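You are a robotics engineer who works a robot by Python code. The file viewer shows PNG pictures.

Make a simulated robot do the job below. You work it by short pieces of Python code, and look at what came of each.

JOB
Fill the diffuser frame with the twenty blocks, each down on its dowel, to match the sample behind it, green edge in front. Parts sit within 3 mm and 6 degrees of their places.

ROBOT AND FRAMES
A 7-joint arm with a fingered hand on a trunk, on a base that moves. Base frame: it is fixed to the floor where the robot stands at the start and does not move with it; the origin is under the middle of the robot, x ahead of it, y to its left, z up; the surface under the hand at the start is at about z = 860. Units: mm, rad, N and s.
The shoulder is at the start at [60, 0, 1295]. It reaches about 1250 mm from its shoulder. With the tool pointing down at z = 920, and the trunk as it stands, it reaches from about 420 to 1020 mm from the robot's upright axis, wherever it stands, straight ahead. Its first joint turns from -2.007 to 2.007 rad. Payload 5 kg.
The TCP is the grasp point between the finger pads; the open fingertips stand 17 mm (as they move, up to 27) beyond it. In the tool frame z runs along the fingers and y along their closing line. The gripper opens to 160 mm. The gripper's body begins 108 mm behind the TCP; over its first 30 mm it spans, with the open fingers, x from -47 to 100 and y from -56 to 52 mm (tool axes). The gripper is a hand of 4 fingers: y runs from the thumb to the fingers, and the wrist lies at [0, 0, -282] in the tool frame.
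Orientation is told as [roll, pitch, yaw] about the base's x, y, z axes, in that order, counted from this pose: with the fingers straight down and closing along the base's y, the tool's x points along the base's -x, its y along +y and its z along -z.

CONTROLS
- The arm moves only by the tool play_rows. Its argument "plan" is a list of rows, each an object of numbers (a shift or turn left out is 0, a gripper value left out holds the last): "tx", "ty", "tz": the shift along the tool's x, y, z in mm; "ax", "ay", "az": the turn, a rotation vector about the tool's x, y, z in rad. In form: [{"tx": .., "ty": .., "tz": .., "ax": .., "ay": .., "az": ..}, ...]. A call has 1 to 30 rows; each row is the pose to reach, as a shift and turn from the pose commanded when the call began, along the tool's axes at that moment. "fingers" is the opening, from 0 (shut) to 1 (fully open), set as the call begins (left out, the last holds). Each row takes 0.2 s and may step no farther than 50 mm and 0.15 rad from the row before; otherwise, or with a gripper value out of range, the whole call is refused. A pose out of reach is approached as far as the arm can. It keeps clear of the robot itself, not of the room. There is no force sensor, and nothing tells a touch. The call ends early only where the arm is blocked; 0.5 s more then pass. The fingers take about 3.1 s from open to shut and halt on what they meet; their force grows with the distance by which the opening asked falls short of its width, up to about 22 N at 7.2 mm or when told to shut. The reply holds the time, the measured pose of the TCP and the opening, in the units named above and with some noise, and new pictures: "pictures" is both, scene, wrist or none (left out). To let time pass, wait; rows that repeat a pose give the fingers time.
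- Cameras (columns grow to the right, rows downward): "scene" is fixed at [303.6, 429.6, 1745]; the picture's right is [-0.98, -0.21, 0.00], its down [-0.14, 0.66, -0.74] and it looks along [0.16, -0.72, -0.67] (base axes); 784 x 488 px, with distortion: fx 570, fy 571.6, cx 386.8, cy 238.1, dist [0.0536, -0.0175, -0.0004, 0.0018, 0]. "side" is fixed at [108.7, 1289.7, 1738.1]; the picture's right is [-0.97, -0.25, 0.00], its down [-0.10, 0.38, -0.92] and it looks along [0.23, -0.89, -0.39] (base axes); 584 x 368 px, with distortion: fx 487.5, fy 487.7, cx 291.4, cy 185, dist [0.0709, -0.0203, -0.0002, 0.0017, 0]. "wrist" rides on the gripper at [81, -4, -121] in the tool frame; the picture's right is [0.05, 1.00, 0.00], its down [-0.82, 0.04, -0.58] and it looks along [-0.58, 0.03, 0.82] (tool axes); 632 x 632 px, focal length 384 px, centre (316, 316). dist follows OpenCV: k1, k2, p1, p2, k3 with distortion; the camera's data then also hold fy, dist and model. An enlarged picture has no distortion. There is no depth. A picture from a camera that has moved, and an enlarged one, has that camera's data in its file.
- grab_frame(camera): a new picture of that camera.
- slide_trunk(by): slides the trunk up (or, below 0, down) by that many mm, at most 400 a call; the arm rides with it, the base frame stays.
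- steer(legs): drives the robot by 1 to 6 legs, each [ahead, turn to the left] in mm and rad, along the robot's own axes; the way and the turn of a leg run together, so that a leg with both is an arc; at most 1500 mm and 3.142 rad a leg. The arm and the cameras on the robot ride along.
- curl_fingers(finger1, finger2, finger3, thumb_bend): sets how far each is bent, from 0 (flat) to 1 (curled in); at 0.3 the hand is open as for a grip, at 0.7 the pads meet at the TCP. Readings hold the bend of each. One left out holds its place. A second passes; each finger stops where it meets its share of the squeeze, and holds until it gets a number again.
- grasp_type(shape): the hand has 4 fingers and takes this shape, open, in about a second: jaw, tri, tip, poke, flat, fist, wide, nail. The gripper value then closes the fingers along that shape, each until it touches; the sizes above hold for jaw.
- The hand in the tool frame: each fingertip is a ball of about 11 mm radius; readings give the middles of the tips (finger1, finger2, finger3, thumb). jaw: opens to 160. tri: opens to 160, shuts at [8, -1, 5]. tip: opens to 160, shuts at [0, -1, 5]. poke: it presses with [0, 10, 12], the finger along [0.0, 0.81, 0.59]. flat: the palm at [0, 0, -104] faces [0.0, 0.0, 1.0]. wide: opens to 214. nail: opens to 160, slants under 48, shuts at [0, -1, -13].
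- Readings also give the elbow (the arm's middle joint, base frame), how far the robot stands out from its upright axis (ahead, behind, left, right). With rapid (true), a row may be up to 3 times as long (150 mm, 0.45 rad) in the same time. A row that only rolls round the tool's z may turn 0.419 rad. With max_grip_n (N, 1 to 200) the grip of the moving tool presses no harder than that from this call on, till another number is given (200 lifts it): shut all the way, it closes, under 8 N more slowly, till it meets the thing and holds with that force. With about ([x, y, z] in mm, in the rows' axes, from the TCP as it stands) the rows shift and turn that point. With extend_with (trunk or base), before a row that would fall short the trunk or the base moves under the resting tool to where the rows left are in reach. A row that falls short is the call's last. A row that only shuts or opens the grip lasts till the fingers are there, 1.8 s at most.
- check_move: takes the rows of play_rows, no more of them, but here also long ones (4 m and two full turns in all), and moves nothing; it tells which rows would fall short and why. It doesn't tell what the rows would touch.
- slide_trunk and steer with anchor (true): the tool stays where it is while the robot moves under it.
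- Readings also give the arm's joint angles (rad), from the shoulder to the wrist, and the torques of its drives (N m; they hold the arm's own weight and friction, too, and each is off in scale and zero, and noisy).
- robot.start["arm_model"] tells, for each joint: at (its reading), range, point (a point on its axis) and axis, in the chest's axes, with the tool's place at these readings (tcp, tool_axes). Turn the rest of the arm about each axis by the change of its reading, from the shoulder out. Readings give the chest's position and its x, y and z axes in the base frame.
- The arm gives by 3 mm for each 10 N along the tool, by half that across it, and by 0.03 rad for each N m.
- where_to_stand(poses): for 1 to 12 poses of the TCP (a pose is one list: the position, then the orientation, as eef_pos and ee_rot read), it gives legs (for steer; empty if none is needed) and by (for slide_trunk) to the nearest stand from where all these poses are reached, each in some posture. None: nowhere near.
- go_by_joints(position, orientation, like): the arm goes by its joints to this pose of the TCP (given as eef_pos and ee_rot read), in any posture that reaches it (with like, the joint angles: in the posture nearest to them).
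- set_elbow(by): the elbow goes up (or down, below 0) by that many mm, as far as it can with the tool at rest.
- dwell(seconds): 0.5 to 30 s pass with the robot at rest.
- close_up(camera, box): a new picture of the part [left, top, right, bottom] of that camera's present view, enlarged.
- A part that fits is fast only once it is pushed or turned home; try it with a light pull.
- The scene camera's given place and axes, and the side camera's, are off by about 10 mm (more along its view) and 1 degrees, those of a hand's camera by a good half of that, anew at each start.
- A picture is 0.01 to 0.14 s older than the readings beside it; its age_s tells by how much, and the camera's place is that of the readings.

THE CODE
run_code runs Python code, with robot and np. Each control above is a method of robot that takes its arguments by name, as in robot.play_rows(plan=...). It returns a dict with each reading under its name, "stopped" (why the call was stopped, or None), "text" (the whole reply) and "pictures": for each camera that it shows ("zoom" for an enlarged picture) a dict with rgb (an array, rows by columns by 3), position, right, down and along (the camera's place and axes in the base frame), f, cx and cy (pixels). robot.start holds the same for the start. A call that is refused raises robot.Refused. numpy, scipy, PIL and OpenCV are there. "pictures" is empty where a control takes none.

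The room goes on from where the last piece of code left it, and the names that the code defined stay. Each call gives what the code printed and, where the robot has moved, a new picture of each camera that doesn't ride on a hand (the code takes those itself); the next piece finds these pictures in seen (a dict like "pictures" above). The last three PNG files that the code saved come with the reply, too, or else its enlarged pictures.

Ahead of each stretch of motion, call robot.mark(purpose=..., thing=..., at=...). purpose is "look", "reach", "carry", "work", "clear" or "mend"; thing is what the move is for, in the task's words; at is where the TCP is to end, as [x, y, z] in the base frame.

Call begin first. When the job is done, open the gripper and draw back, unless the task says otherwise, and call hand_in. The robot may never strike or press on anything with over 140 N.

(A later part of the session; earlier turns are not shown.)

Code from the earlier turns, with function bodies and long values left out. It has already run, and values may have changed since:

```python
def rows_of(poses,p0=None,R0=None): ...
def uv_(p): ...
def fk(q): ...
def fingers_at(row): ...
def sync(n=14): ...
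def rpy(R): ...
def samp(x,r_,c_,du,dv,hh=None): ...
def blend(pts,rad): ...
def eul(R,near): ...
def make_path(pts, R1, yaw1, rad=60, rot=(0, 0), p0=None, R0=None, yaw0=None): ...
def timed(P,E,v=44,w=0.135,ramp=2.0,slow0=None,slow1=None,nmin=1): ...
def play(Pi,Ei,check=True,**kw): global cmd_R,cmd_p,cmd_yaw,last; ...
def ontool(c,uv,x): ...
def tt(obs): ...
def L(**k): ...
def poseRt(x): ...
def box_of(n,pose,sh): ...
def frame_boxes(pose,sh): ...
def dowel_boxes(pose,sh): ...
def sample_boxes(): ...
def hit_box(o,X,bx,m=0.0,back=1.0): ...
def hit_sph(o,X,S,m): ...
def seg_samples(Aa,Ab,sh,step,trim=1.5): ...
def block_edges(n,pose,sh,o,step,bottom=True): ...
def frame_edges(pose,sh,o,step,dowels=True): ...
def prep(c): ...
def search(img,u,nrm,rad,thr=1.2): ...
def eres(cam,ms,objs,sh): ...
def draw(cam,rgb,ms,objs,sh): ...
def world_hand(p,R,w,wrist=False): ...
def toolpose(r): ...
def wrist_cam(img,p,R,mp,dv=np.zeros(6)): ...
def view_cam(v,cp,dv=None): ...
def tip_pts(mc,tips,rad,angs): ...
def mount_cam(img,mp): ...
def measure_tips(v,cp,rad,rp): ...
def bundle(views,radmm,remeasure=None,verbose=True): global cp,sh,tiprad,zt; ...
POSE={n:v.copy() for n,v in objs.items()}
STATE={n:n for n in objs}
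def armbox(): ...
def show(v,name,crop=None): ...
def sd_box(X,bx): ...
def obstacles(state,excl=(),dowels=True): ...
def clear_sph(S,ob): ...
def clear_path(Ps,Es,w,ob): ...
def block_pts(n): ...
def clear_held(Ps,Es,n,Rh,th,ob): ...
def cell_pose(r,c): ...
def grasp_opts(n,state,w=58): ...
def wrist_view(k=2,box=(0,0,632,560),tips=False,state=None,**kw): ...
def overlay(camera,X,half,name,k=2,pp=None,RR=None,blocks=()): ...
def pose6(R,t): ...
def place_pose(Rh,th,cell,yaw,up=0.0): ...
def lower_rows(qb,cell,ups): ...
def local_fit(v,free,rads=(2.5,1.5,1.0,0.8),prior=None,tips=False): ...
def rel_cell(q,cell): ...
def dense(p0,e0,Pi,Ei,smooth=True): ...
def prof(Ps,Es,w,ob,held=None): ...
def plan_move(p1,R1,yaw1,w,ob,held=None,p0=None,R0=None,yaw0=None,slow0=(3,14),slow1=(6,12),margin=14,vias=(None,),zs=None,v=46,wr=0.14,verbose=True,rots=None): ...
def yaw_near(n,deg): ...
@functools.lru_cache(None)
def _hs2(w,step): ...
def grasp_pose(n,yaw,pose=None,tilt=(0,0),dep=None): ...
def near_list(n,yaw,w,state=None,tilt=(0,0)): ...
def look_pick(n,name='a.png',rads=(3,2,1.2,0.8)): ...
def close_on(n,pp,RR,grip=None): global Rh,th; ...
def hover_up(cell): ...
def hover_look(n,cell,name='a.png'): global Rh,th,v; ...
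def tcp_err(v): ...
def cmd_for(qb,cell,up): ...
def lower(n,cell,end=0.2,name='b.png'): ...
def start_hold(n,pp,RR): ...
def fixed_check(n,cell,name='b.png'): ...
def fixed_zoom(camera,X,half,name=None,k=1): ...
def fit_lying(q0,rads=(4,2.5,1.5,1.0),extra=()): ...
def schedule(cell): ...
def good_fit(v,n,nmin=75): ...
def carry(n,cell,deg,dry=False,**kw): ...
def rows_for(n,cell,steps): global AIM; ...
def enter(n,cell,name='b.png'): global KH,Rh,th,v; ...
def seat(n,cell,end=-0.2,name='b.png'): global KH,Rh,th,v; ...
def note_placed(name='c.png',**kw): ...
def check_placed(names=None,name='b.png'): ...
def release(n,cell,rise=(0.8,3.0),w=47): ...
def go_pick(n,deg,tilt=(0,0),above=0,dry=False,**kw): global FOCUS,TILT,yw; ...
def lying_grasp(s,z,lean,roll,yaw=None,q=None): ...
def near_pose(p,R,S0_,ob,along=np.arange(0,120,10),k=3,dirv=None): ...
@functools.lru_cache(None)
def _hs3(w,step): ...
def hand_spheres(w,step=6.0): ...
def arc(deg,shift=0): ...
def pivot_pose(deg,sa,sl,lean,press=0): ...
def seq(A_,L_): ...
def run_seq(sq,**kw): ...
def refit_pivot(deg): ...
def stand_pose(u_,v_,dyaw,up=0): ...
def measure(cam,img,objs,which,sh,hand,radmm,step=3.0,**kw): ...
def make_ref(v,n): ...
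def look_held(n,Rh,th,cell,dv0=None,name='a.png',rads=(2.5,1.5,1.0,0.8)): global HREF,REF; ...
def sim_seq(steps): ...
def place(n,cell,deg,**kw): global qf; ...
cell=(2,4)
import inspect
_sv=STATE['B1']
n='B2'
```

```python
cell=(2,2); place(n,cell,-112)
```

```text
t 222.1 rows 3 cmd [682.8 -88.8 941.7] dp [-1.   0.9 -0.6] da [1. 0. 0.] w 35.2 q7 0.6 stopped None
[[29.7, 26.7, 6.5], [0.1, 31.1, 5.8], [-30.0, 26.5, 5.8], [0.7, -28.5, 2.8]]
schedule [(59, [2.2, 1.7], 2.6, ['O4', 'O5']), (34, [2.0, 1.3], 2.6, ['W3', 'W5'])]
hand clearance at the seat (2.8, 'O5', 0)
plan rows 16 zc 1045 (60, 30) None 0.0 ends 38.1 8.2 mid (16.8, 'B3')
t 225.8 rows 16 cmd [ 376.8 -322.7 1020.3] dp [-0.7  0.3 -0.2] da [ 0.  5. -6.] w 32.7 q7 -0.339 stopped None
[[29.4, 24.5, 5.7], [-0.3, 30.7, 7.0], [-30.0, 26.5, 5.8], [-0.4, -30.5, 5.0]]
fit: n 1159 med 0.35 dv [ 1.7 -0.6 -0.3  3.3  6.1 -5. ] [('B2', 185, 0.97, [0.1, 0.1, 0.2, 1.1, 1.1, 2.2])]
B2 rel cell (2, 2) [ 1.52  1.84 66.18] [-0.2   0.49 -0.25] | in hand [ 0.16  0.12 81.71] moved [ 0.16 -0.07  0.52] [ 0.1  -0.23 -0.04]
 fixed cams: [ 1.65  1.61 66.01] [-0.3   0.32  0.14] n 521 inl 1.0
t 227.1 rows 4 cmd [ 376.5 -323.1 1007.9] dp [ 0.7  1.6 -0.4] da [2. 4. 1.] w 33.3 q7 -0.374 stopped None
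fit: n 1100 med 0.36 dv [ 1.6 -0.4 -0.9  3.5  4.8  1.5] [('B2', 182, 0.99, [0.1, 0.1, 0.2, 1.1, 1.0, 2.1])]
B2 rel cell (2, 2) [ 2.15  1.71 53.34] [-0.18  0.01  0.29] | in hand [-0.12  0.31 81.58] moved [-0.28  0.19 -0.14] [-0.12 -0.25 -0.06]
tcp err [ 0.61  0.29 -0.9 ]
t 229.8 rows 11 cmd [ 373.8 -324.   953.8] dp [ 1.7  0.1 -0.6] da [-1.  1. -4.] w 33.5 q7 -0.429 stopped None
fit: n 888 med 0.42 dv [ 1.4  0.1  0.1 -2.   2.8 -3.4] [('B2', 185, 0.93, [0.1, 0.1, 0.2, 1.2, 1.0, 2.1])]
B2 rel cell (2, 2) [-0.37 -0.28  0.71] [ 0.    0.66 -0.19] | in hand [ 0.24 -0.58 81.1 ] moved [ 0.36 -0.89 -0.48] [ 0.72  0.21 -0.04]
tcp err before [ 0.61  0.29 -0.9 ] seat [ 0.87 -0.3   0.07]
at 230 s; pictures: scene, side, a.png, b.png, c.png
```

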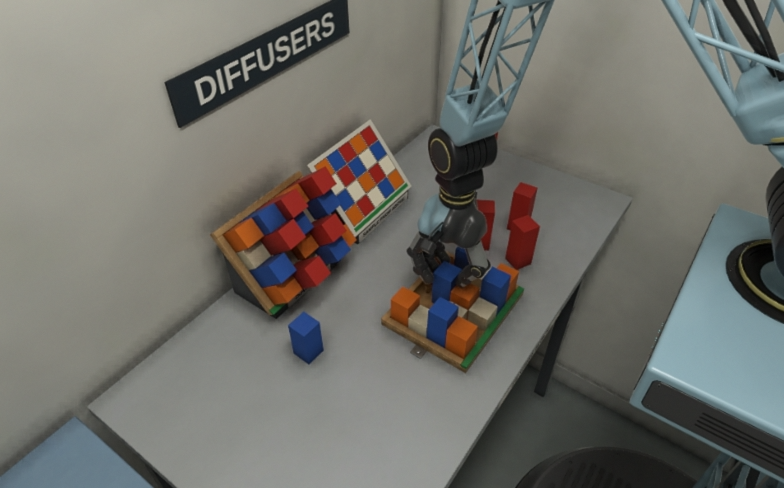

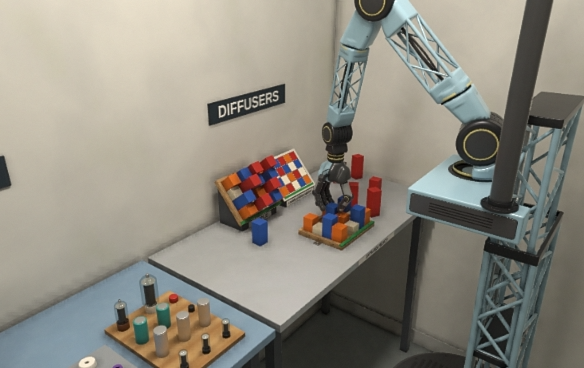

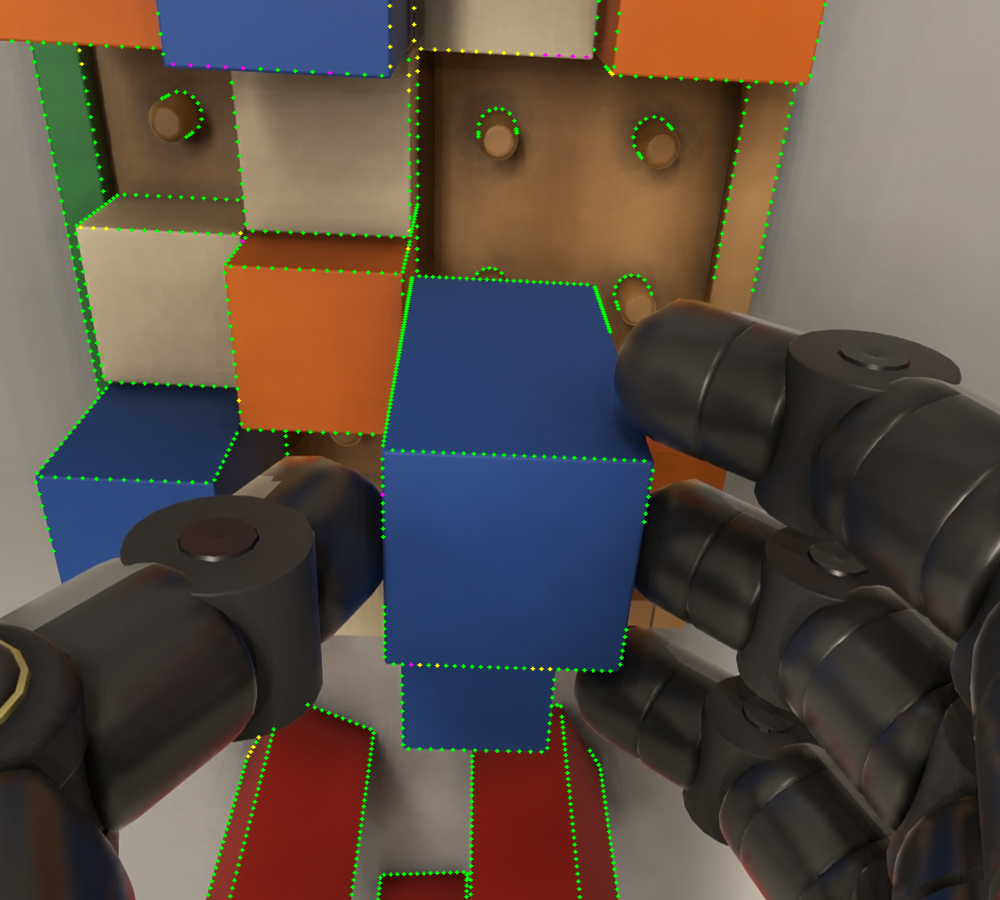

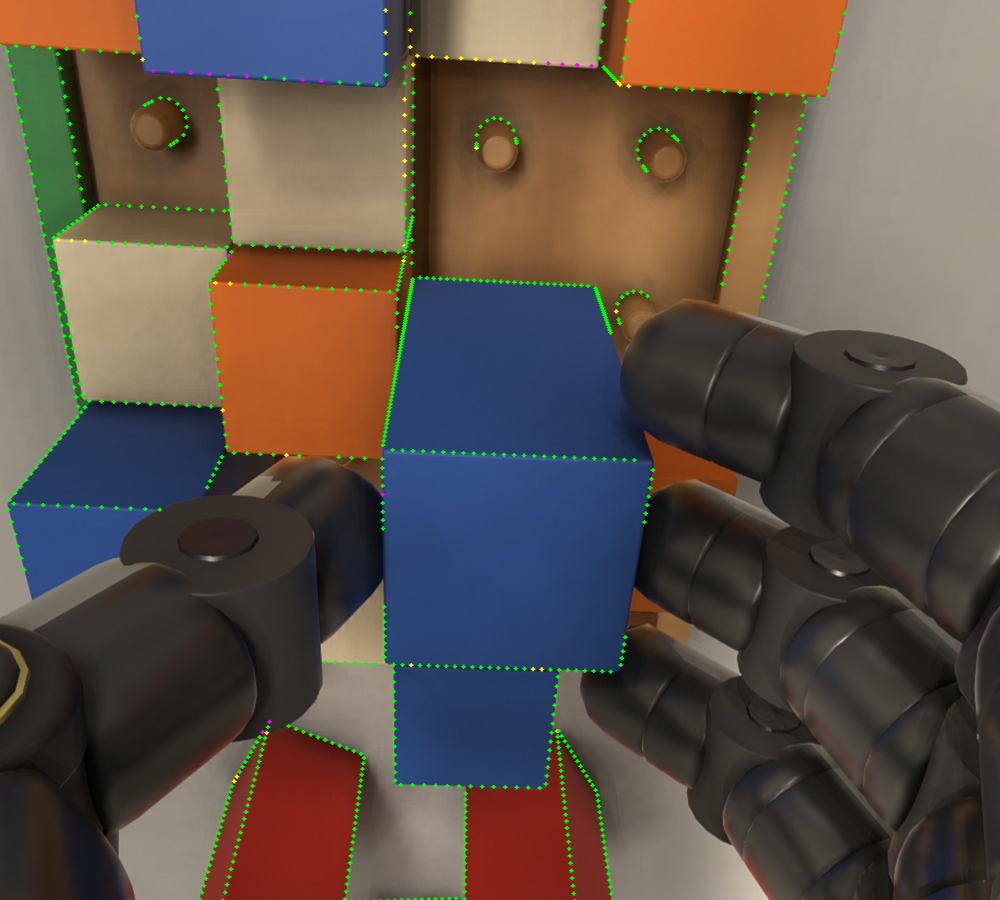

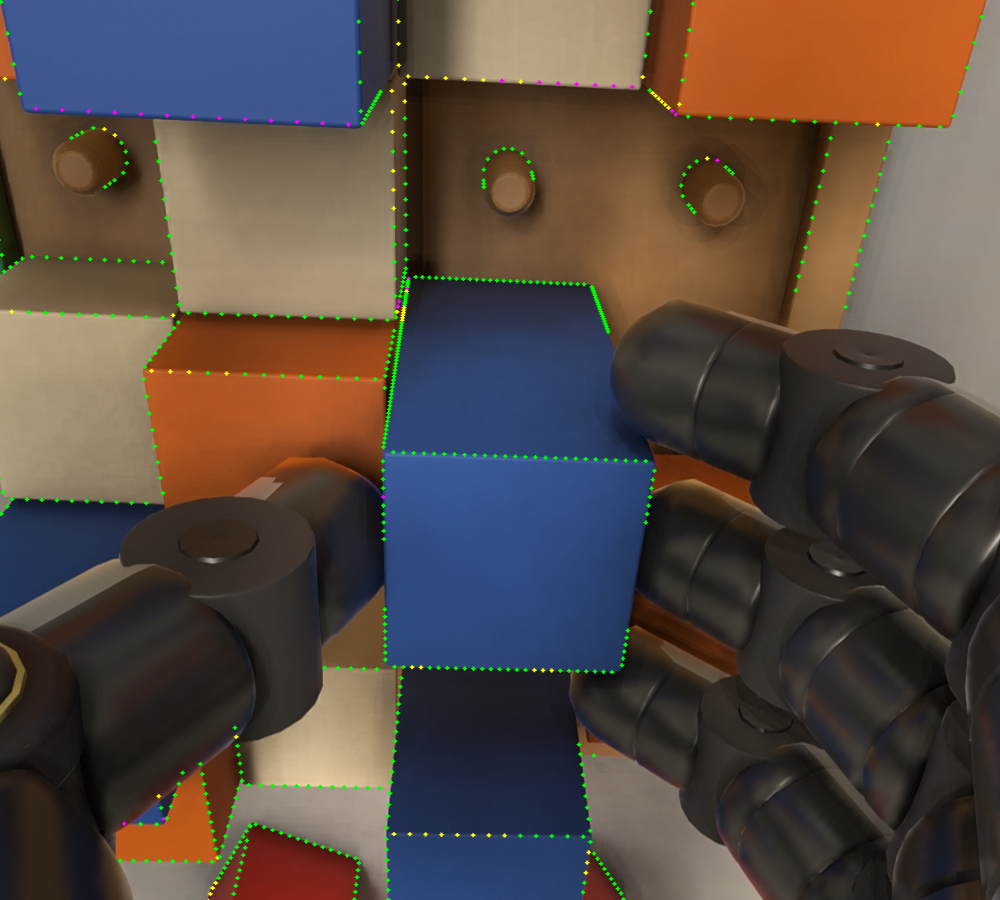

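```python
for deg in (-26,-116,64):
    for t in ((0,0),(0,-.04),(0,.04),(.04,0),(-.04,0)):
        print(deg,t,near_list('B3',yaw_near('B3',deg),52,tilt=t)[:3])
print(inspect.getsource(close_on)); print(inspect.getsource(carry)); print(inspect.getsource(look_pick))
```

```text
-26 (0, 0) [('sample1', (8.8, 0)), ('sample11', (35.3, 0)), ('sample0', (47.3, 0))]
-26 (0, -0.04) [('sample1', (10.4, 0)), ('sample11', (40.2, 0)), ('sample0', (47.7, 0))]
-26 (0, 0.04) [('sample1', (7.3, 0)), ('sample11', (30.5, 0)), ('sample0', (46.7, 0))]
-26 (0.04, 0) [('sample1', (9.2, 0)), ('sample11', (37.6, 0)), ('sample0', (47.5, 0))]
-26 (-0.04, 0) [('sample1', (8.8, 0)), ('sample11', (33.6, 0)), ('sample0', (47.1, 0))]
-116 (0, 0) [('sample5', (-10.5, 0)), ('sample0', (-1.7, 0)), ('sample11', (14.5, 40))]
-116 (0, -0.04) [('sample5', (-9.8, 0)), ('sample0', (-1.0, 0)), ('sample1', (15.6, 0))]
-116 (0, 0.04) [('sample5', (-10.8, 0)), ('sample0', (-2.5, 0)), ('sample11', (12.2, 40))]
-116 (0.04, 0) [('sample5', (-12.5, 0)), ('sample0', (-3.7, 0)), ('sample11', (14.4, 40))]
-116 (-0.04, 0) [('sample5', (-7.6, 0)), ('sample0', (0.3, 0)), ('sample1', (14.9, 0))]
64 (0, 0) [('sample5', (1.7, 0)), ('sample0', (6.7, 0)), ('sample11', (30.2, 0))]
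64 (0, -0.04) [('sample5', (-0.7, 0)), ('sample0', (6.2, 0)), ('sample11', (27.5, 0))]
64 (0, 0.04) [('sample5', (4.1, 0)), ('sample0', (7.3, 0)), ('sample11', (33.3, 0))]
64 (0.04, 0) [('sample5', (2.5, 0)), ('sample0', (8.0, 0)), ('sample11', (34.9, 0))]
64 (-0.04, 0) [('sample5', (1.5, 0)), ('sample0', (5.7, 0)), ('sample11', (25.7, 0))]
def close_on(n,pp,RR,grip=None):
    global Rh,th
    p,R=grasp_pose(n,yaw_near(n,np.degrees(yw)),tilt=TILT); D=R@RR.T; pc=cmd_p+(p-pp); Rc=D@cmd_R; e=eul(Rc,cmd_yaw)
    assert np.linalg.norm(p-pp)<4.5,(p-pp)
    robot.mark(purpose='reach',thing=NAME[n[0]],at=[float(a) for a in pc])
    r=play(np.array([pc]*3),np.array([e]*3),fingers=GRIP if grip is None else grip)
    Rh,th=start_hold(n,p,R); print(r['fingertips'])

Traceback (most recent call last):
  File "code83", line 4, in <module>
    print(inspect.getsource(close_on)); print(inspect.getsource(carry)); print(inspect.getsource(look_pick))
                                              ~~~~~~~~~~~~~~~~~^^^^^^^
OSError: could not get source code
at 230 s; pictures: none, as the robot has not moved
```

```python
release(n,cell); n='B3'; go_pick(n,-26); v,pp,RR=look_pick(n); note_placed()
```

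```text
t 231.6 rows 2 cmd [ 373.8 -324.   956.8] dp [ 0.  -1.3 -0.6] da [-3.  0. -1.] w 48.3 q7 -0.445 stopped None
plan rows 16 zc 1006 (90, 90) None 0.0 ends 3.4 4.6 mid (16.9, 'sample1')
t 235.2 rows 16 cmd [ 604.4 -153.7  941.1] dp [ 0.1  0.6 -0.6] da [-2. -2.  1.] w 53.2 q7 -1.112 stopped None
fit: n 248 med 0.18 dv [-0.1  0.3 -0.5 -2.7 -0.6 -0.5] [('B3', 242, 1.0, [0.6, 0.4, 0.0, 0.1, 0.1, 4.0])]
B3 moved [ 0.91 -0.71] 0.12 top in tool [-1.18  0.06 -3.8 ] yaw err 0.15
 placed W1 (0, 2) [-0.06  0.25  0.13] yaw 0.13 n 230 inl 0.97
 placed W3 (1, 1) [0.23 0.1  0.01] yaw 0.37 n 43 inl 1.0
 placed W4 (1, 4) [ 0.02 -0.1   0.18] yaw 0.01 n 64 inl 1.0
 placed W5 (2, 3) [-0.01 -0.2   0.4 ] yaw 0.13 n 29 inl 1.0
 placed W2 (2, 0) [-0.21 -0.07  0.1 ] yaw 0.26 n 132 inl 0.96
 placed O1 (0, 0) [-0.19 -0.26  0.24] yaw 0.21 n 307 inl 0.99
 placed O4 (1, 2) [0.32 0.28 0.25] yaw -0.1 n 205 inl 0.97
 placed O2 (3, 0) [ 0.18 -0.54 -0.1 ] yaw 0.51 n 254 inl 1.0
 placed O5 (3, 3) [ 0.36 -0.05 -0.13] yaw 0.26 n 160 inl 0.99
 placed O3 (0, 4) [ 0.24 -0.52  0.02] yaw 0.81 n 125 inl 0.99
 placed B5 (0, 3) [ 0.25 -0.2   0.09] yaw 0.27 n 330 inl 0.98
 placed B4 (1, 0) [-0.14 -0.33  0.1 ] yaw 0.64 n 307 inl 0.86
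 placed B1 (2, 4) [ 0.24  0.02 -0.04] yaw 0.96 n 281 inl 0.98
 placed B2 (2, 2) [-0.06 -0.62 -0.13] yaw 0.13 n 262 inl 1.0
at 235 s; pictures: scene, side, a.png, c.png
```

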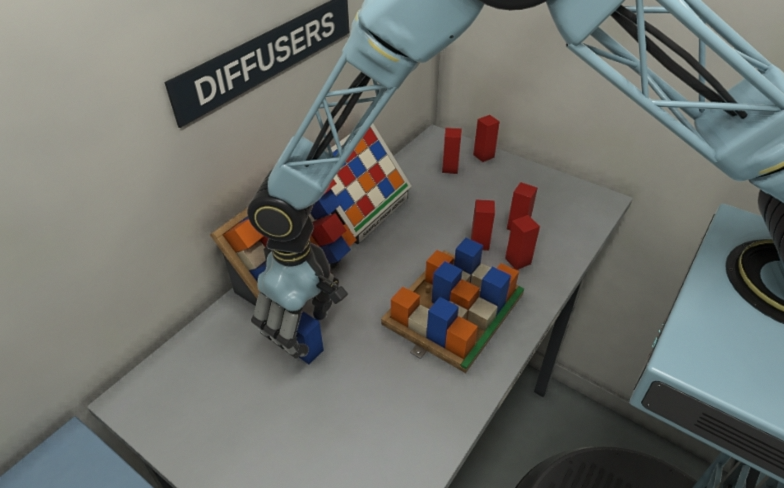

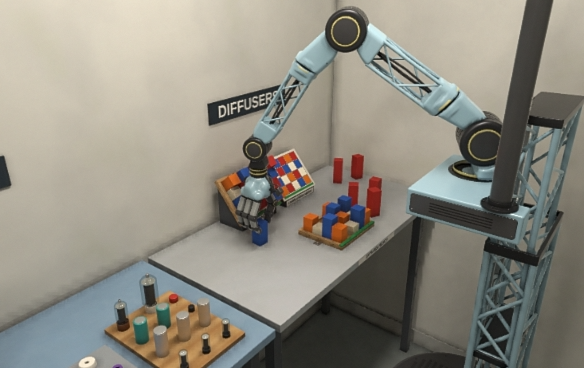

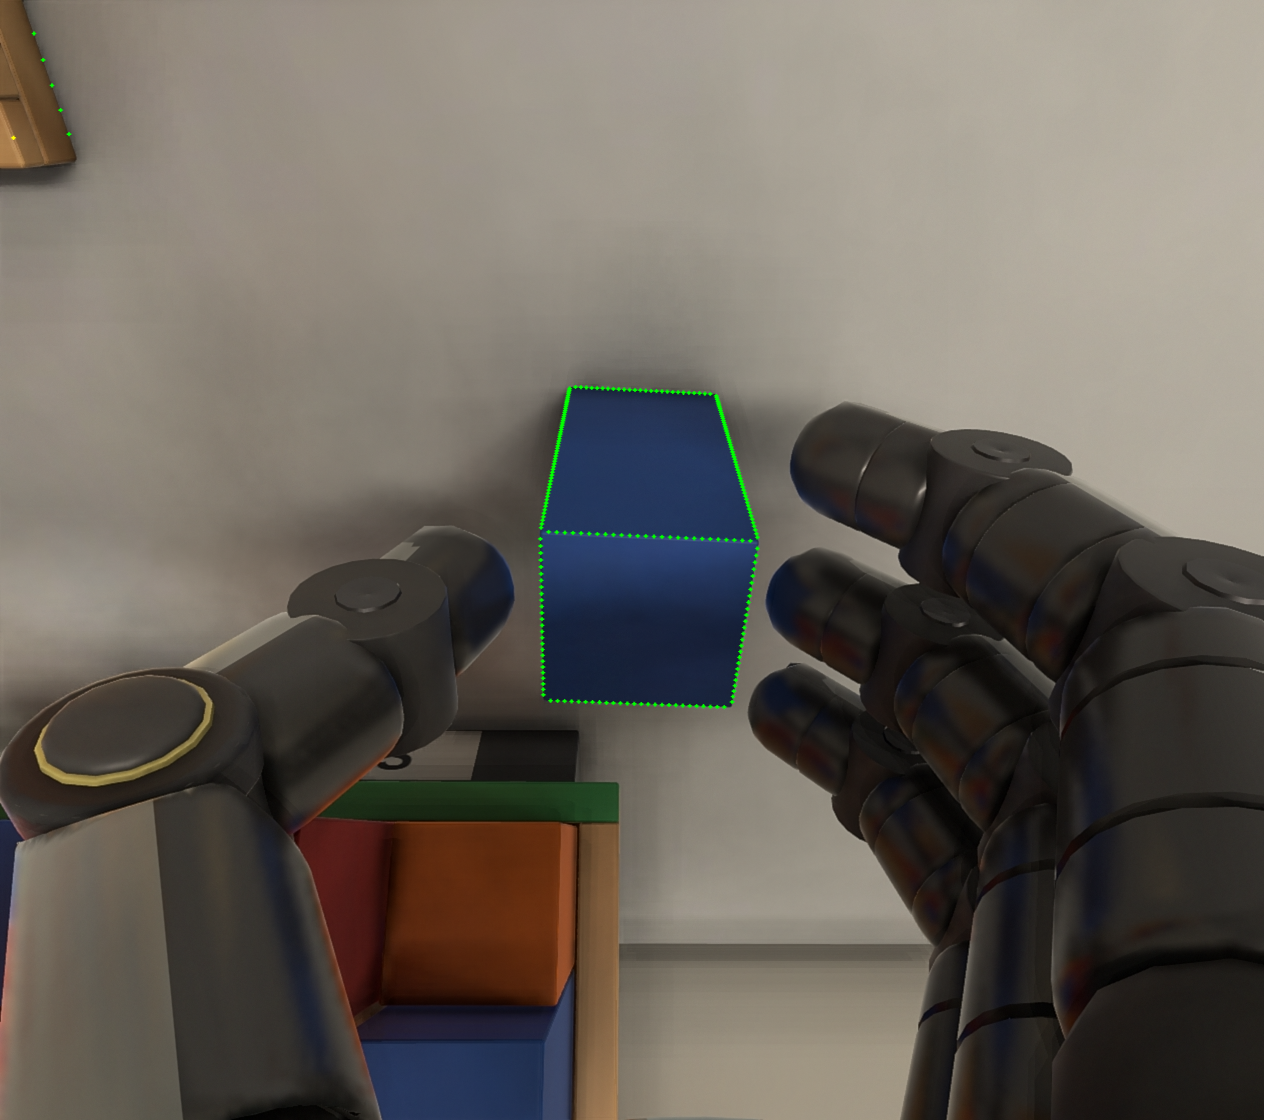

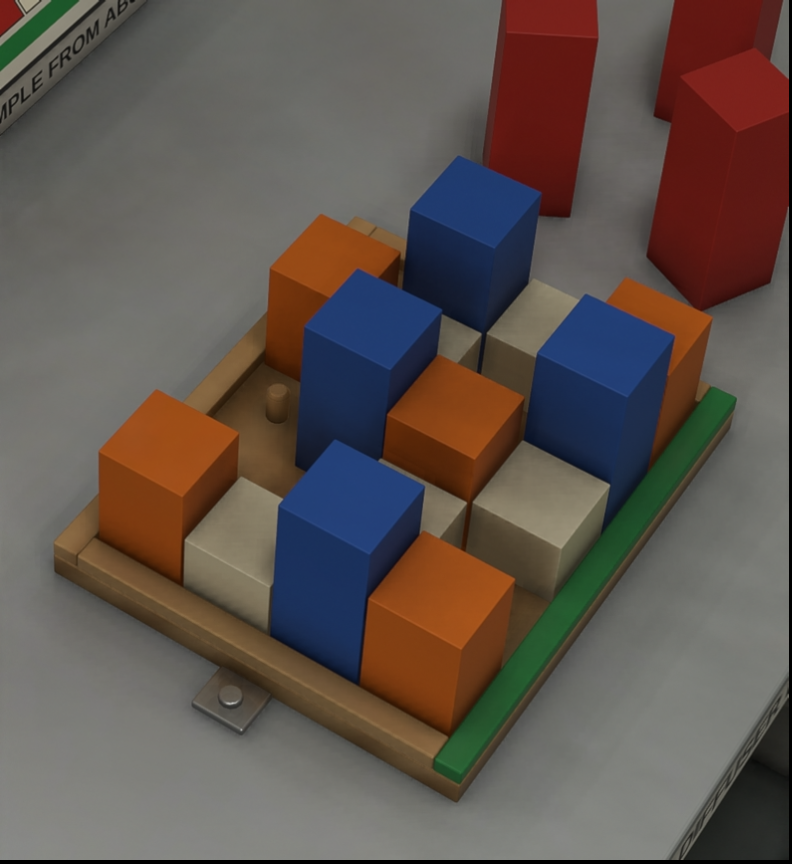

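```python
cell=(3,1); place(n,cell,-22)
```

```text
t 236.3 rows 3 cmd [ 605.6 -153.9  941.9] dp [ 0.3  0.5 -0.8] da [ 5. -2. -1.] w 38.2 q7 -1.119 stopped None
[[29.8, 26.9, 4.5], [-0.5, 28.7, 6.0], [-30.1, 26.3, 5.6], [-1.1, -29.9, 3.2]]
schedule [(84, [0.0, 1.0], 2.6, ['B2']), (59, [0.0, -2.4], 2.6, ['O2']), (34, [1.4, 0.0], 2.59, ['W2'])]
hand clearance at the seat (2.8, 'O2', 0)
plan rows 13 zc 1070 (90, 90) None 0.0 ends 8.0 8.3 mid (19.9, 'sample1')
t 239.4 rows 13 cmd [ 428.3 -301.4 1045.3] dp [ 0.7  1.5 -0.7] da [-3.  2.  1.] w 33.8 q7 -1.426 stopped None
[[30.5, 25.6, 5.8], [0.1, 28.4, 7.4], [-29.9, 24.5, 6.2], [-0.3, -31.5, 3.9]]
fit: n 994 med 0.33 dv [ 0.7  1.2 -0.5 -4.   3.5 -0.5] [('B3', 186, 0.99, [0.1, 0.1, 0.2, 1.2, 1.2, 2.3])]
B3 rel cell (3, 1) [-1.26  0.89 90.49] [ 0.55 -0.36  0.22] | in hand [ 0.28  0.35 82.24] moved [0.28 0.16 1.05] [-0.84 -0.45 -0.25]
 fixed cams: [-1.29  0.96 90.26] [ 0.39 -0.43  0.39] n 401 inl 0.98
t 240.5 rows 4 cmd [ 429.6 -300.9 1033.5] dp [-0.  -0.7  0.1] da [ 2. -0.  4.] w 33.7 q7 -1.417 stopped None
fit: n 966 med 0.27 dv [ 1.  -0.4  0.8  1.6  0.9  3.4] [('B3', 186, 1.0, [0.1, 0.1, 0.2, 1.1, 1.1, 2.1])]
B3 rel cell (3, 1) [ 0.4   0.11 79.85] [-0.73 -0.17  0.23] | in hand [ 0.02 -0.89 82.36] moved [-0.26 -1.25  0.12] [ 0.94 -0.21 -0.01]
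tcp err [ 0.83 -0.03  0.8 ]
t 243.7 rows 15 cmd [ 429.1 -301.9  953.8] dp [-0.1 -1.1 -0.1] da [ 0. -4. -2.] w 34.0 q7 -1.419 stopped None
fit: n 683 med 0.41 dv [ 0.2  0.   0.9  0.2 -0.7 -2.3] [('B3', 186, 0.97, [0.1, 0.1, 0.2, 1.2, 1.2, 2.2])]
B3 rel cell (3, 1) [-0.42 -0.11  0.43] [-0.07 -0.03 -0.35] | in hand [ 0.13 -0.95 82.17] moved [ 0.11 -0.06 -0.19] [0.06 0.04 0.13]
tcp err before [ 0.83 -0.03  0.8 ] seat [0.38 0.06 0.9 ]
at 244 s; pictures: scene, side, a.png, b.png, c.png
```

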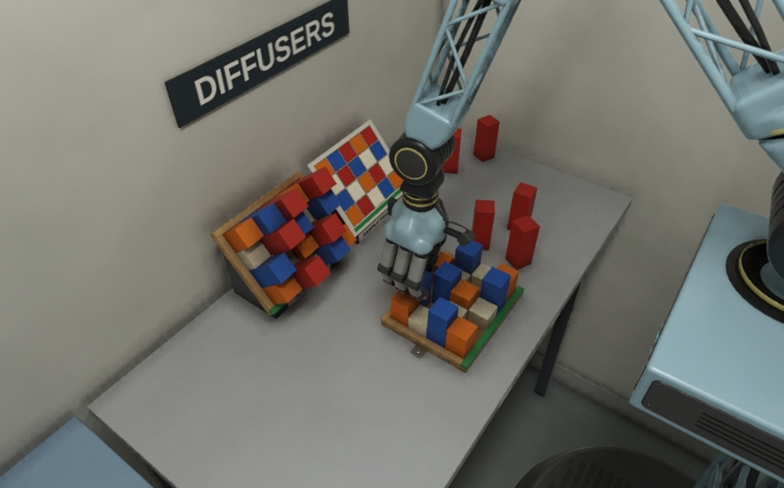

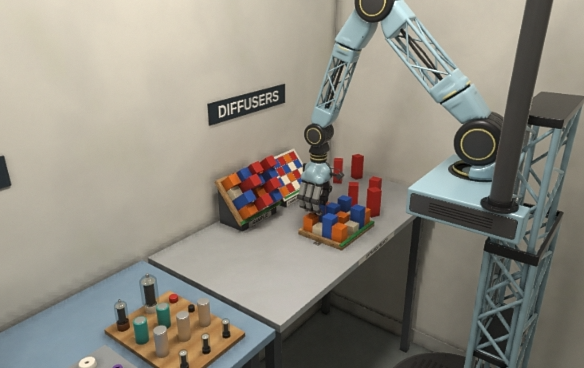

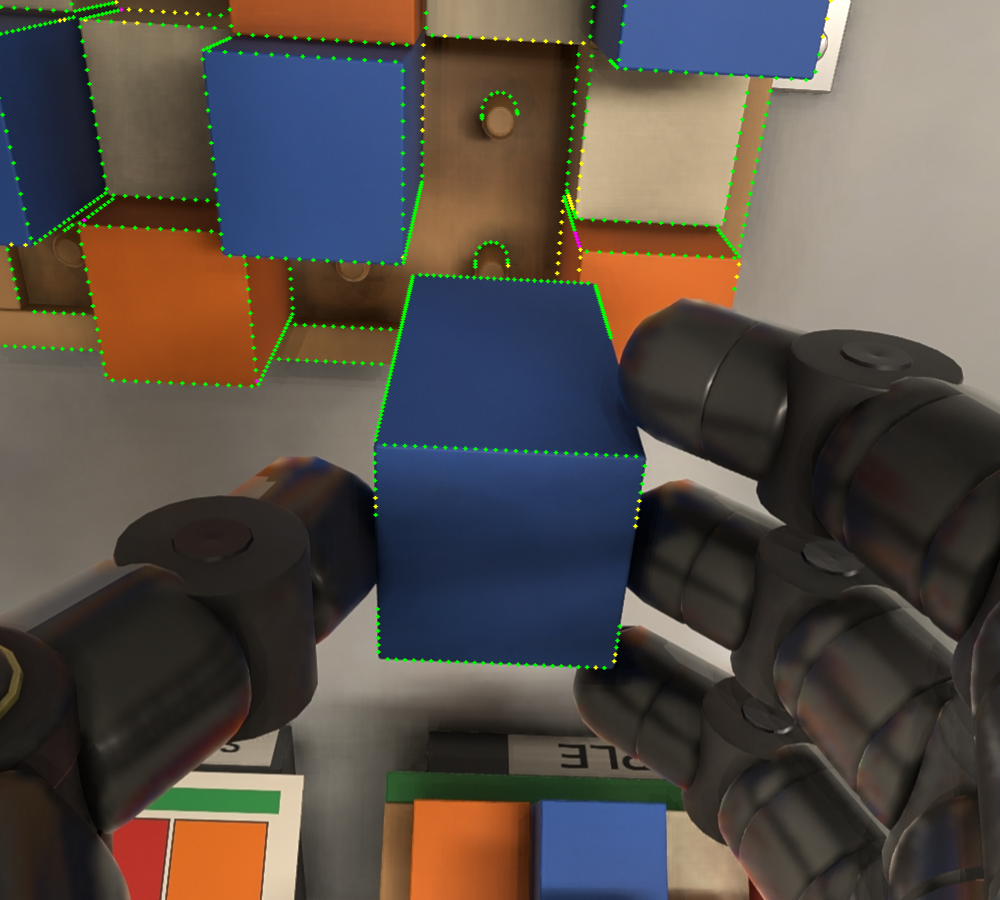

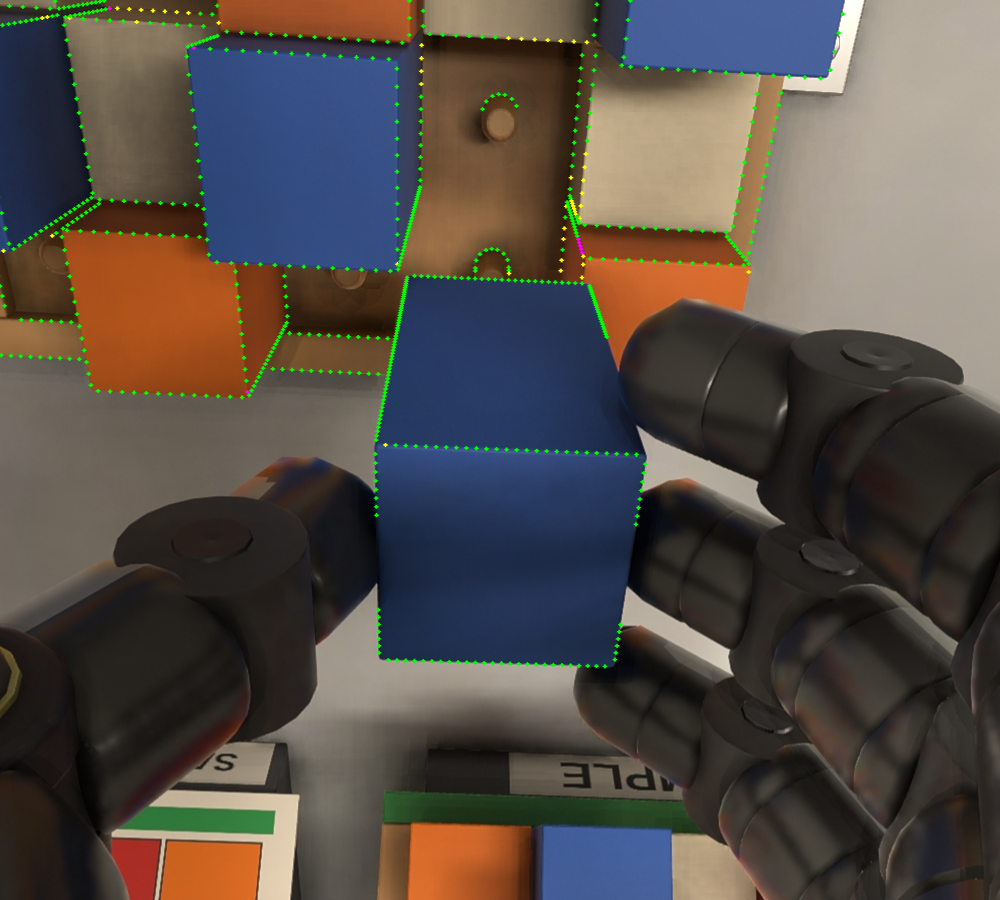

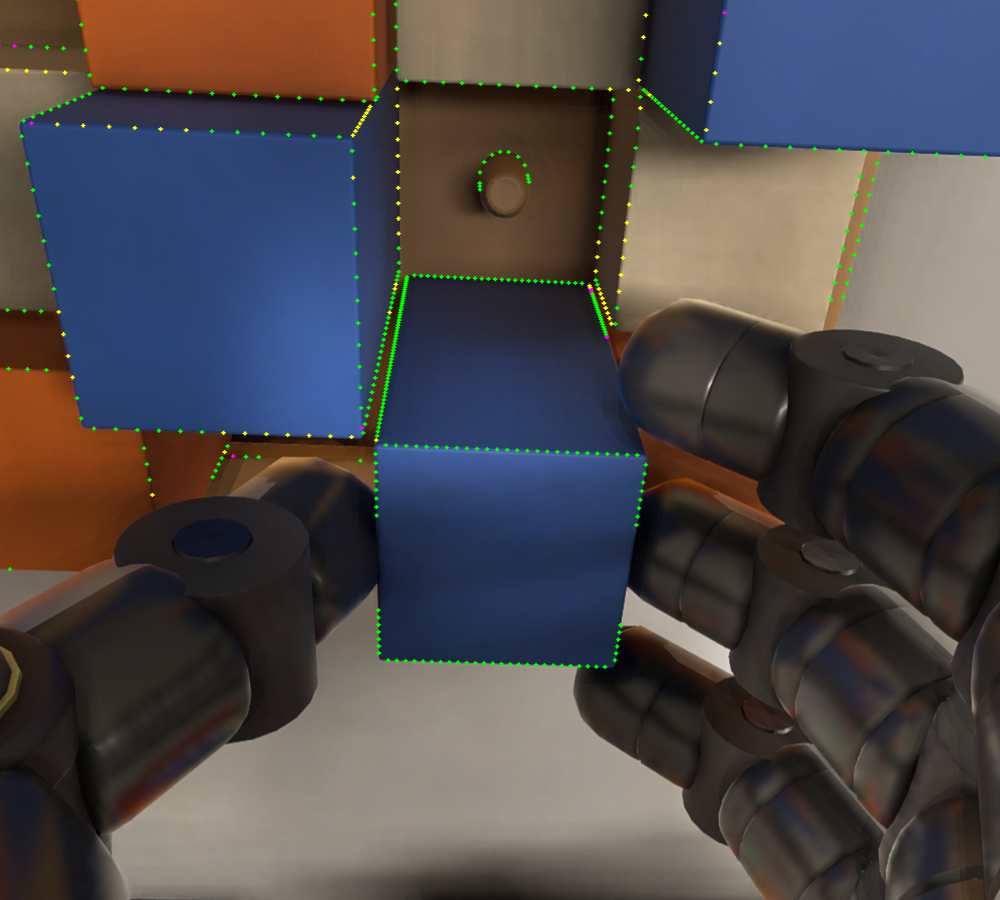

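```python
release(n,cell); n='R3'; go_pick(n,7); v,pp,RR=look_pick(n); note_placed()
```

```text
t 245.4 rows 2 cmd [ 429.1 -301.9  956.8] dp [ 0.1  0.3 -1.8] da [ 1. -2. -2.] w 47.1 q7 -1.443 stopped None
plan rows 11 zc 1015 (90, 90) None 0.0 ends 4.6 4.8 mid (21.1, 'R3')
t 247.9 rows 11 cmd [ 327.1 -515.1  965.8] dp [ 0.1 -2.  -1.4] da [-0.  1. -2.] w 51.2 q7 -2.185 stopped None
fit: n 568 med 0.26 dv [ 0.5 -0.3 -0.5  0.6 -1.2  0.2] [('R3', 274, 1.0, [0.1, 0.1, 0.0, 0.1, 0.1, 2.2])]
R3 moved [ 0.04 -0.09] 0.04 top in tool [ 0.36  0.14 -3.76] yaw err 0.03
 placed W1 (0, 2) [-0.03  0.18  0.02] yaw 0.13 n 230 inl 0.99
 placed W3 (1, 1) [0.23 0.1  0.01] yaw 0.34 n 43 inl 1.0
 placed W4 (1, 4) [ 0.01 -0.07  0.21] yaw 0.02 n 65 inl 1.0
 placed W5 (2, 3) [-0.01 -0.21  0.4 ] yaw 0.12 n 29 inl 1.0
 placed W2 (2, 0) [-0.16 -0.16  0.03] yaw 0.26 n 132 inl 0.96
 placed O1 (0, 0) [-0.18 -0.28  0.22] yaw 0.25 n 307 inl 0.99
 placed O4 (1, 2) [0.29 0.28 0.26] yaw 0.1 n 205 inl 0.95
 placed O2 (3, 0) [ 0.15 -0.58 -0.02] yaw 0.39 n 254 inl 1.0
 placed O5 (3, 3) [ 0.33  0.01 -0.06] yaw 0.22 n 104 inl 1.0
 placed O3 (0, 4) [ 0.24 -0.51  0.02] yaw 0.81 n 125 inl 0.99
 placed B5 (0, 3) [ 0.26 -0.2   0.09] yaw 0.23 n 331 inl 0.99
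 placed B4 (1, 0) [-0.13 -0.34  0.08] yaw 0.64 n 306 inl 0.86
 placed B1 (2, 4) [ 0.26 -0.06 -0.09] yaw 0.92 n 281 inl 0.98
 placed B2 (2, 2) [-0.07 -0.68 -0.15] yaw 0.21 n 261 inl 0.97
 placed B3 (3, 1) [-0.07 -0.17 -0.13] yaw -0.11 n 293 inl 0.9
at 248 s; pictures: scene, side, a.png, c.png
```

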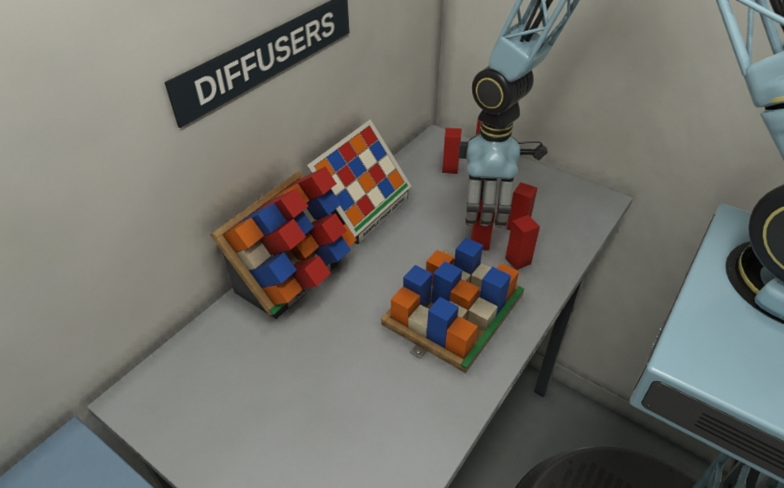

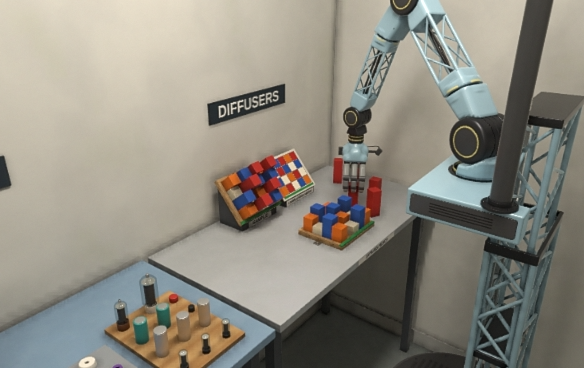

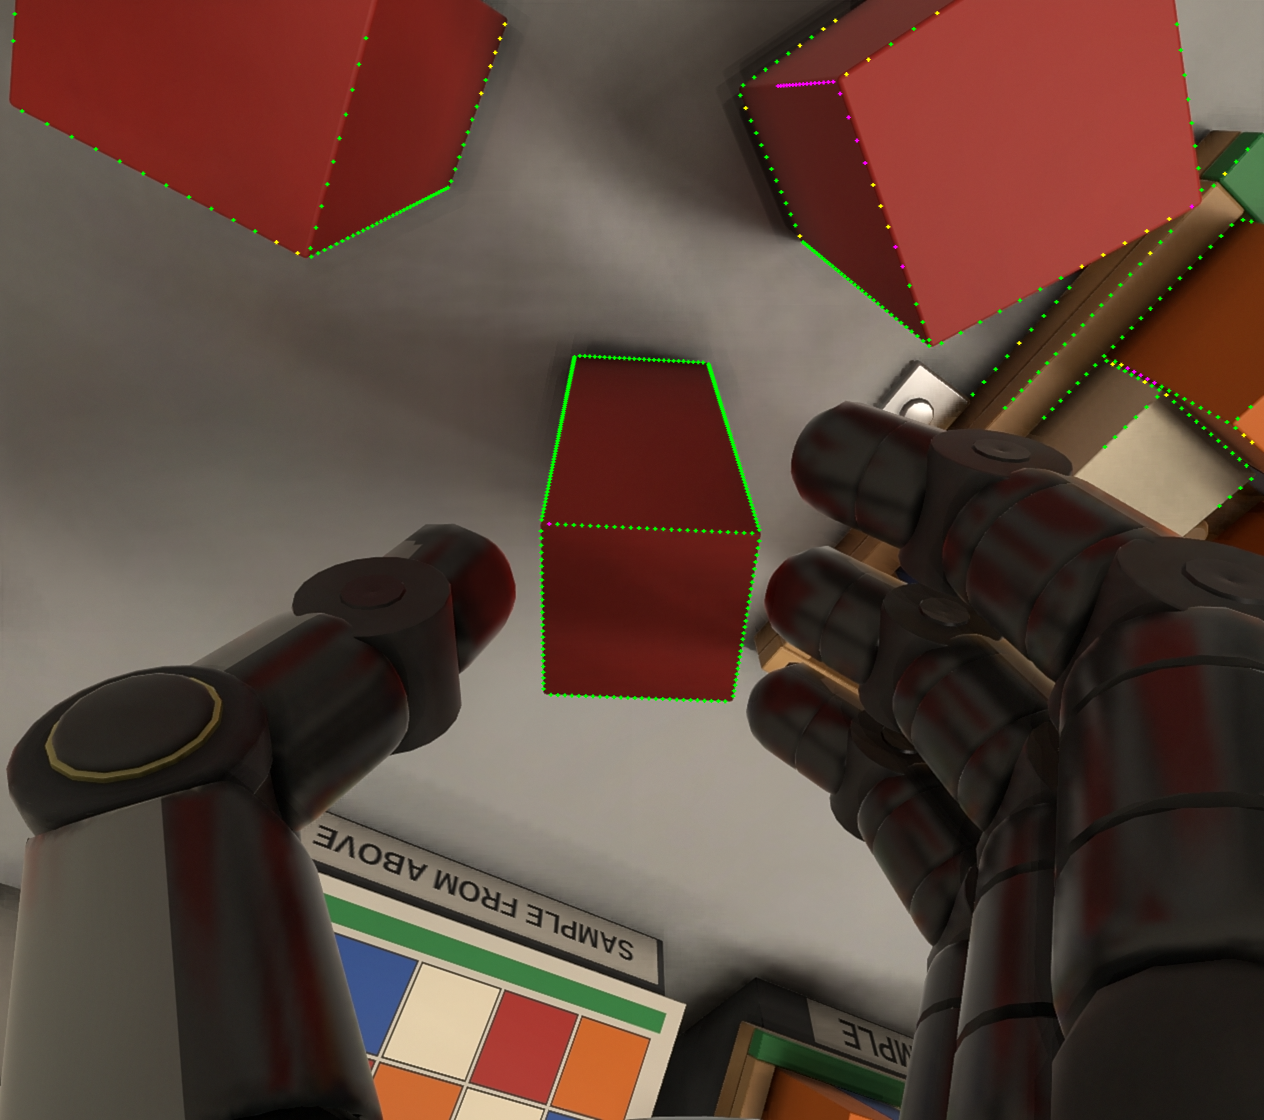

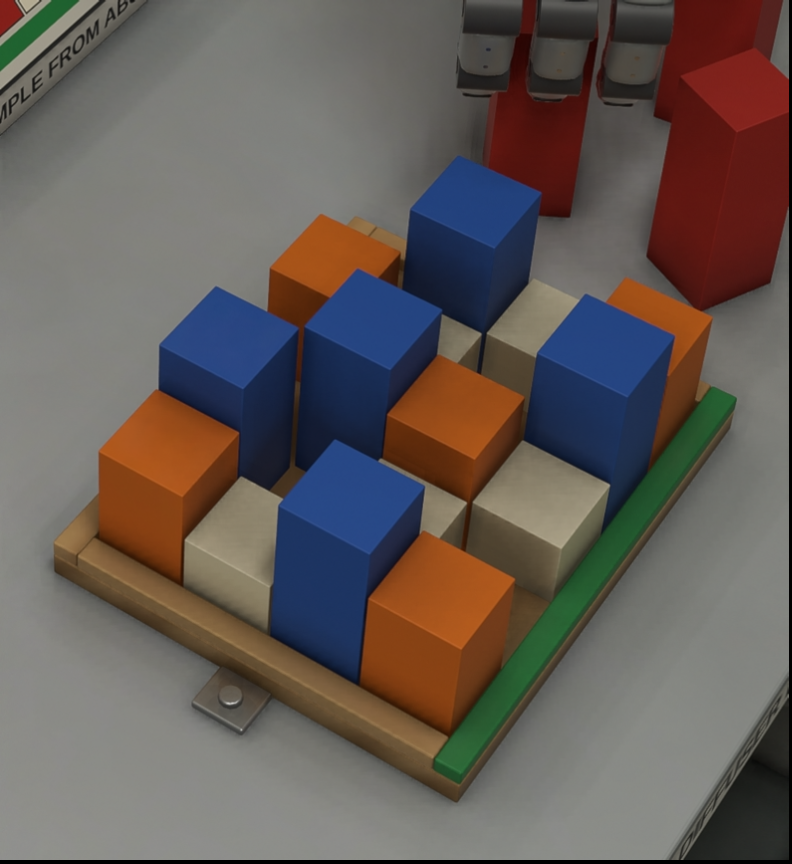

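```python
cell=(3,4); place(n,cell,-22)
```

```text
t 249.0 rows 3 cmd [ 326.6 -514.7  966.5] dp [ 1.3 -0.7  0.2] da [ 0. -0. -2.] w 35.7 q7 -2.185 stopped None
[[29.7, 26.9, 6.2], [0.1, 29.7, 8.0], [-29.6, 27.1, 5.4], [-0.3, -28.8, 3.5]]
schedule [(84, [2.3, 0.0], 2.6, ['B1']), (59, [0.0, -1.8], 2.6, ['O5']), (34, [1.9, 0.0], 2.6, ['W5'])]
hand clearance at the seat (10.0, 'B1', 0)
plan rows 11 zc 1095 (90, 90) None 0.0 ends 10.8 8.1 mid (32.2, 'B1')
t 251.7 rows 11 cmd [ 382.8 -416.5 1069.9] dp [ 0.6 -0.2 -1. ] da [ 2. -3.  3.] w 33.6 q7 -1.618 stopped None
[[29.7, 26.9, 6.2], [0.1, 29.7, 8.0], [-30.5, 27.5, 5.6], [-0.3, -30.1, 4.9]]
fit: n 1120 med 0.34 dv [-0.3 -0.5 -1.1  1.5 -2.4  1. ] [('R3', 216, 0.96, [0.1, 0.1, 0.2, 0.9, 0.9, 2.2])]
R3 rel cell (3, 4) [ 2.27  0.68 90.  ] [ 0.32 -0.36  0.06] | in hand [ -0.2    0.96 106.78] moved [-0.2   0.77  0.9 ] [-0.19 -0.27 -0.  ]
 fixed cams: [ 2.36  0.67 90.03] [ 0.22 -0.41  0.52] n 475 inl 0.99
t 253.0 rows 4 cmd [ 383. -417. 1058.] dp [-1.6  0.  -0.3] da [ 1. -1.  4.] w 33.4 q7 -1.607 stopped None
fit: n 1081 med 0.32 dv [ 0.2 -0.2 -0.7  1.9 -0.3  1.6] [('R3', 212, 1.0, [0.1, 0.1, 0.2, 0.8, 0.9, 2.0])]
R3 rel cell (3, 4) [ 2.62 -0.03 78.54] [ 0.09 -0.41  0.09] | in hand [ -1.06   0.78 106.7 ] moved [-0.86 -0.19 -0.08] [-0.06 -0.48 -0.03]
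tcp err [ 0.28  0.16 -0.69]
t 256.5 rows 15 cmd [ 381.2 -416.   978.8] dp [-1.  -0.2  0.3] da [-2.  1.  2.] w 33.4 q7 -1.576 stopped None
fit: n 577 med 0.37 dv [ 0.5 -0.1 -0.4  1.3  0.4  2.2] [('R3', 95, 1.0, [0.5, 0.5, 0.2, 5.0, 4.0, 2.7])]
R3 rel cell (3, 4) [-0.04 -0.36 -0.27] [-0.23 -0.07  0.09] | in hand [ -1.2    0.36 106.57] moved [-0.14 -0.42 -0.13] [ 0.24 -0.11 -0.  ]
tcp err before [ 0.28  0.16 -0.69] seat [ 0.4   0.14 -0.42]
at 256 s; pictures: scene, side, a.png, b.png, c.png
```

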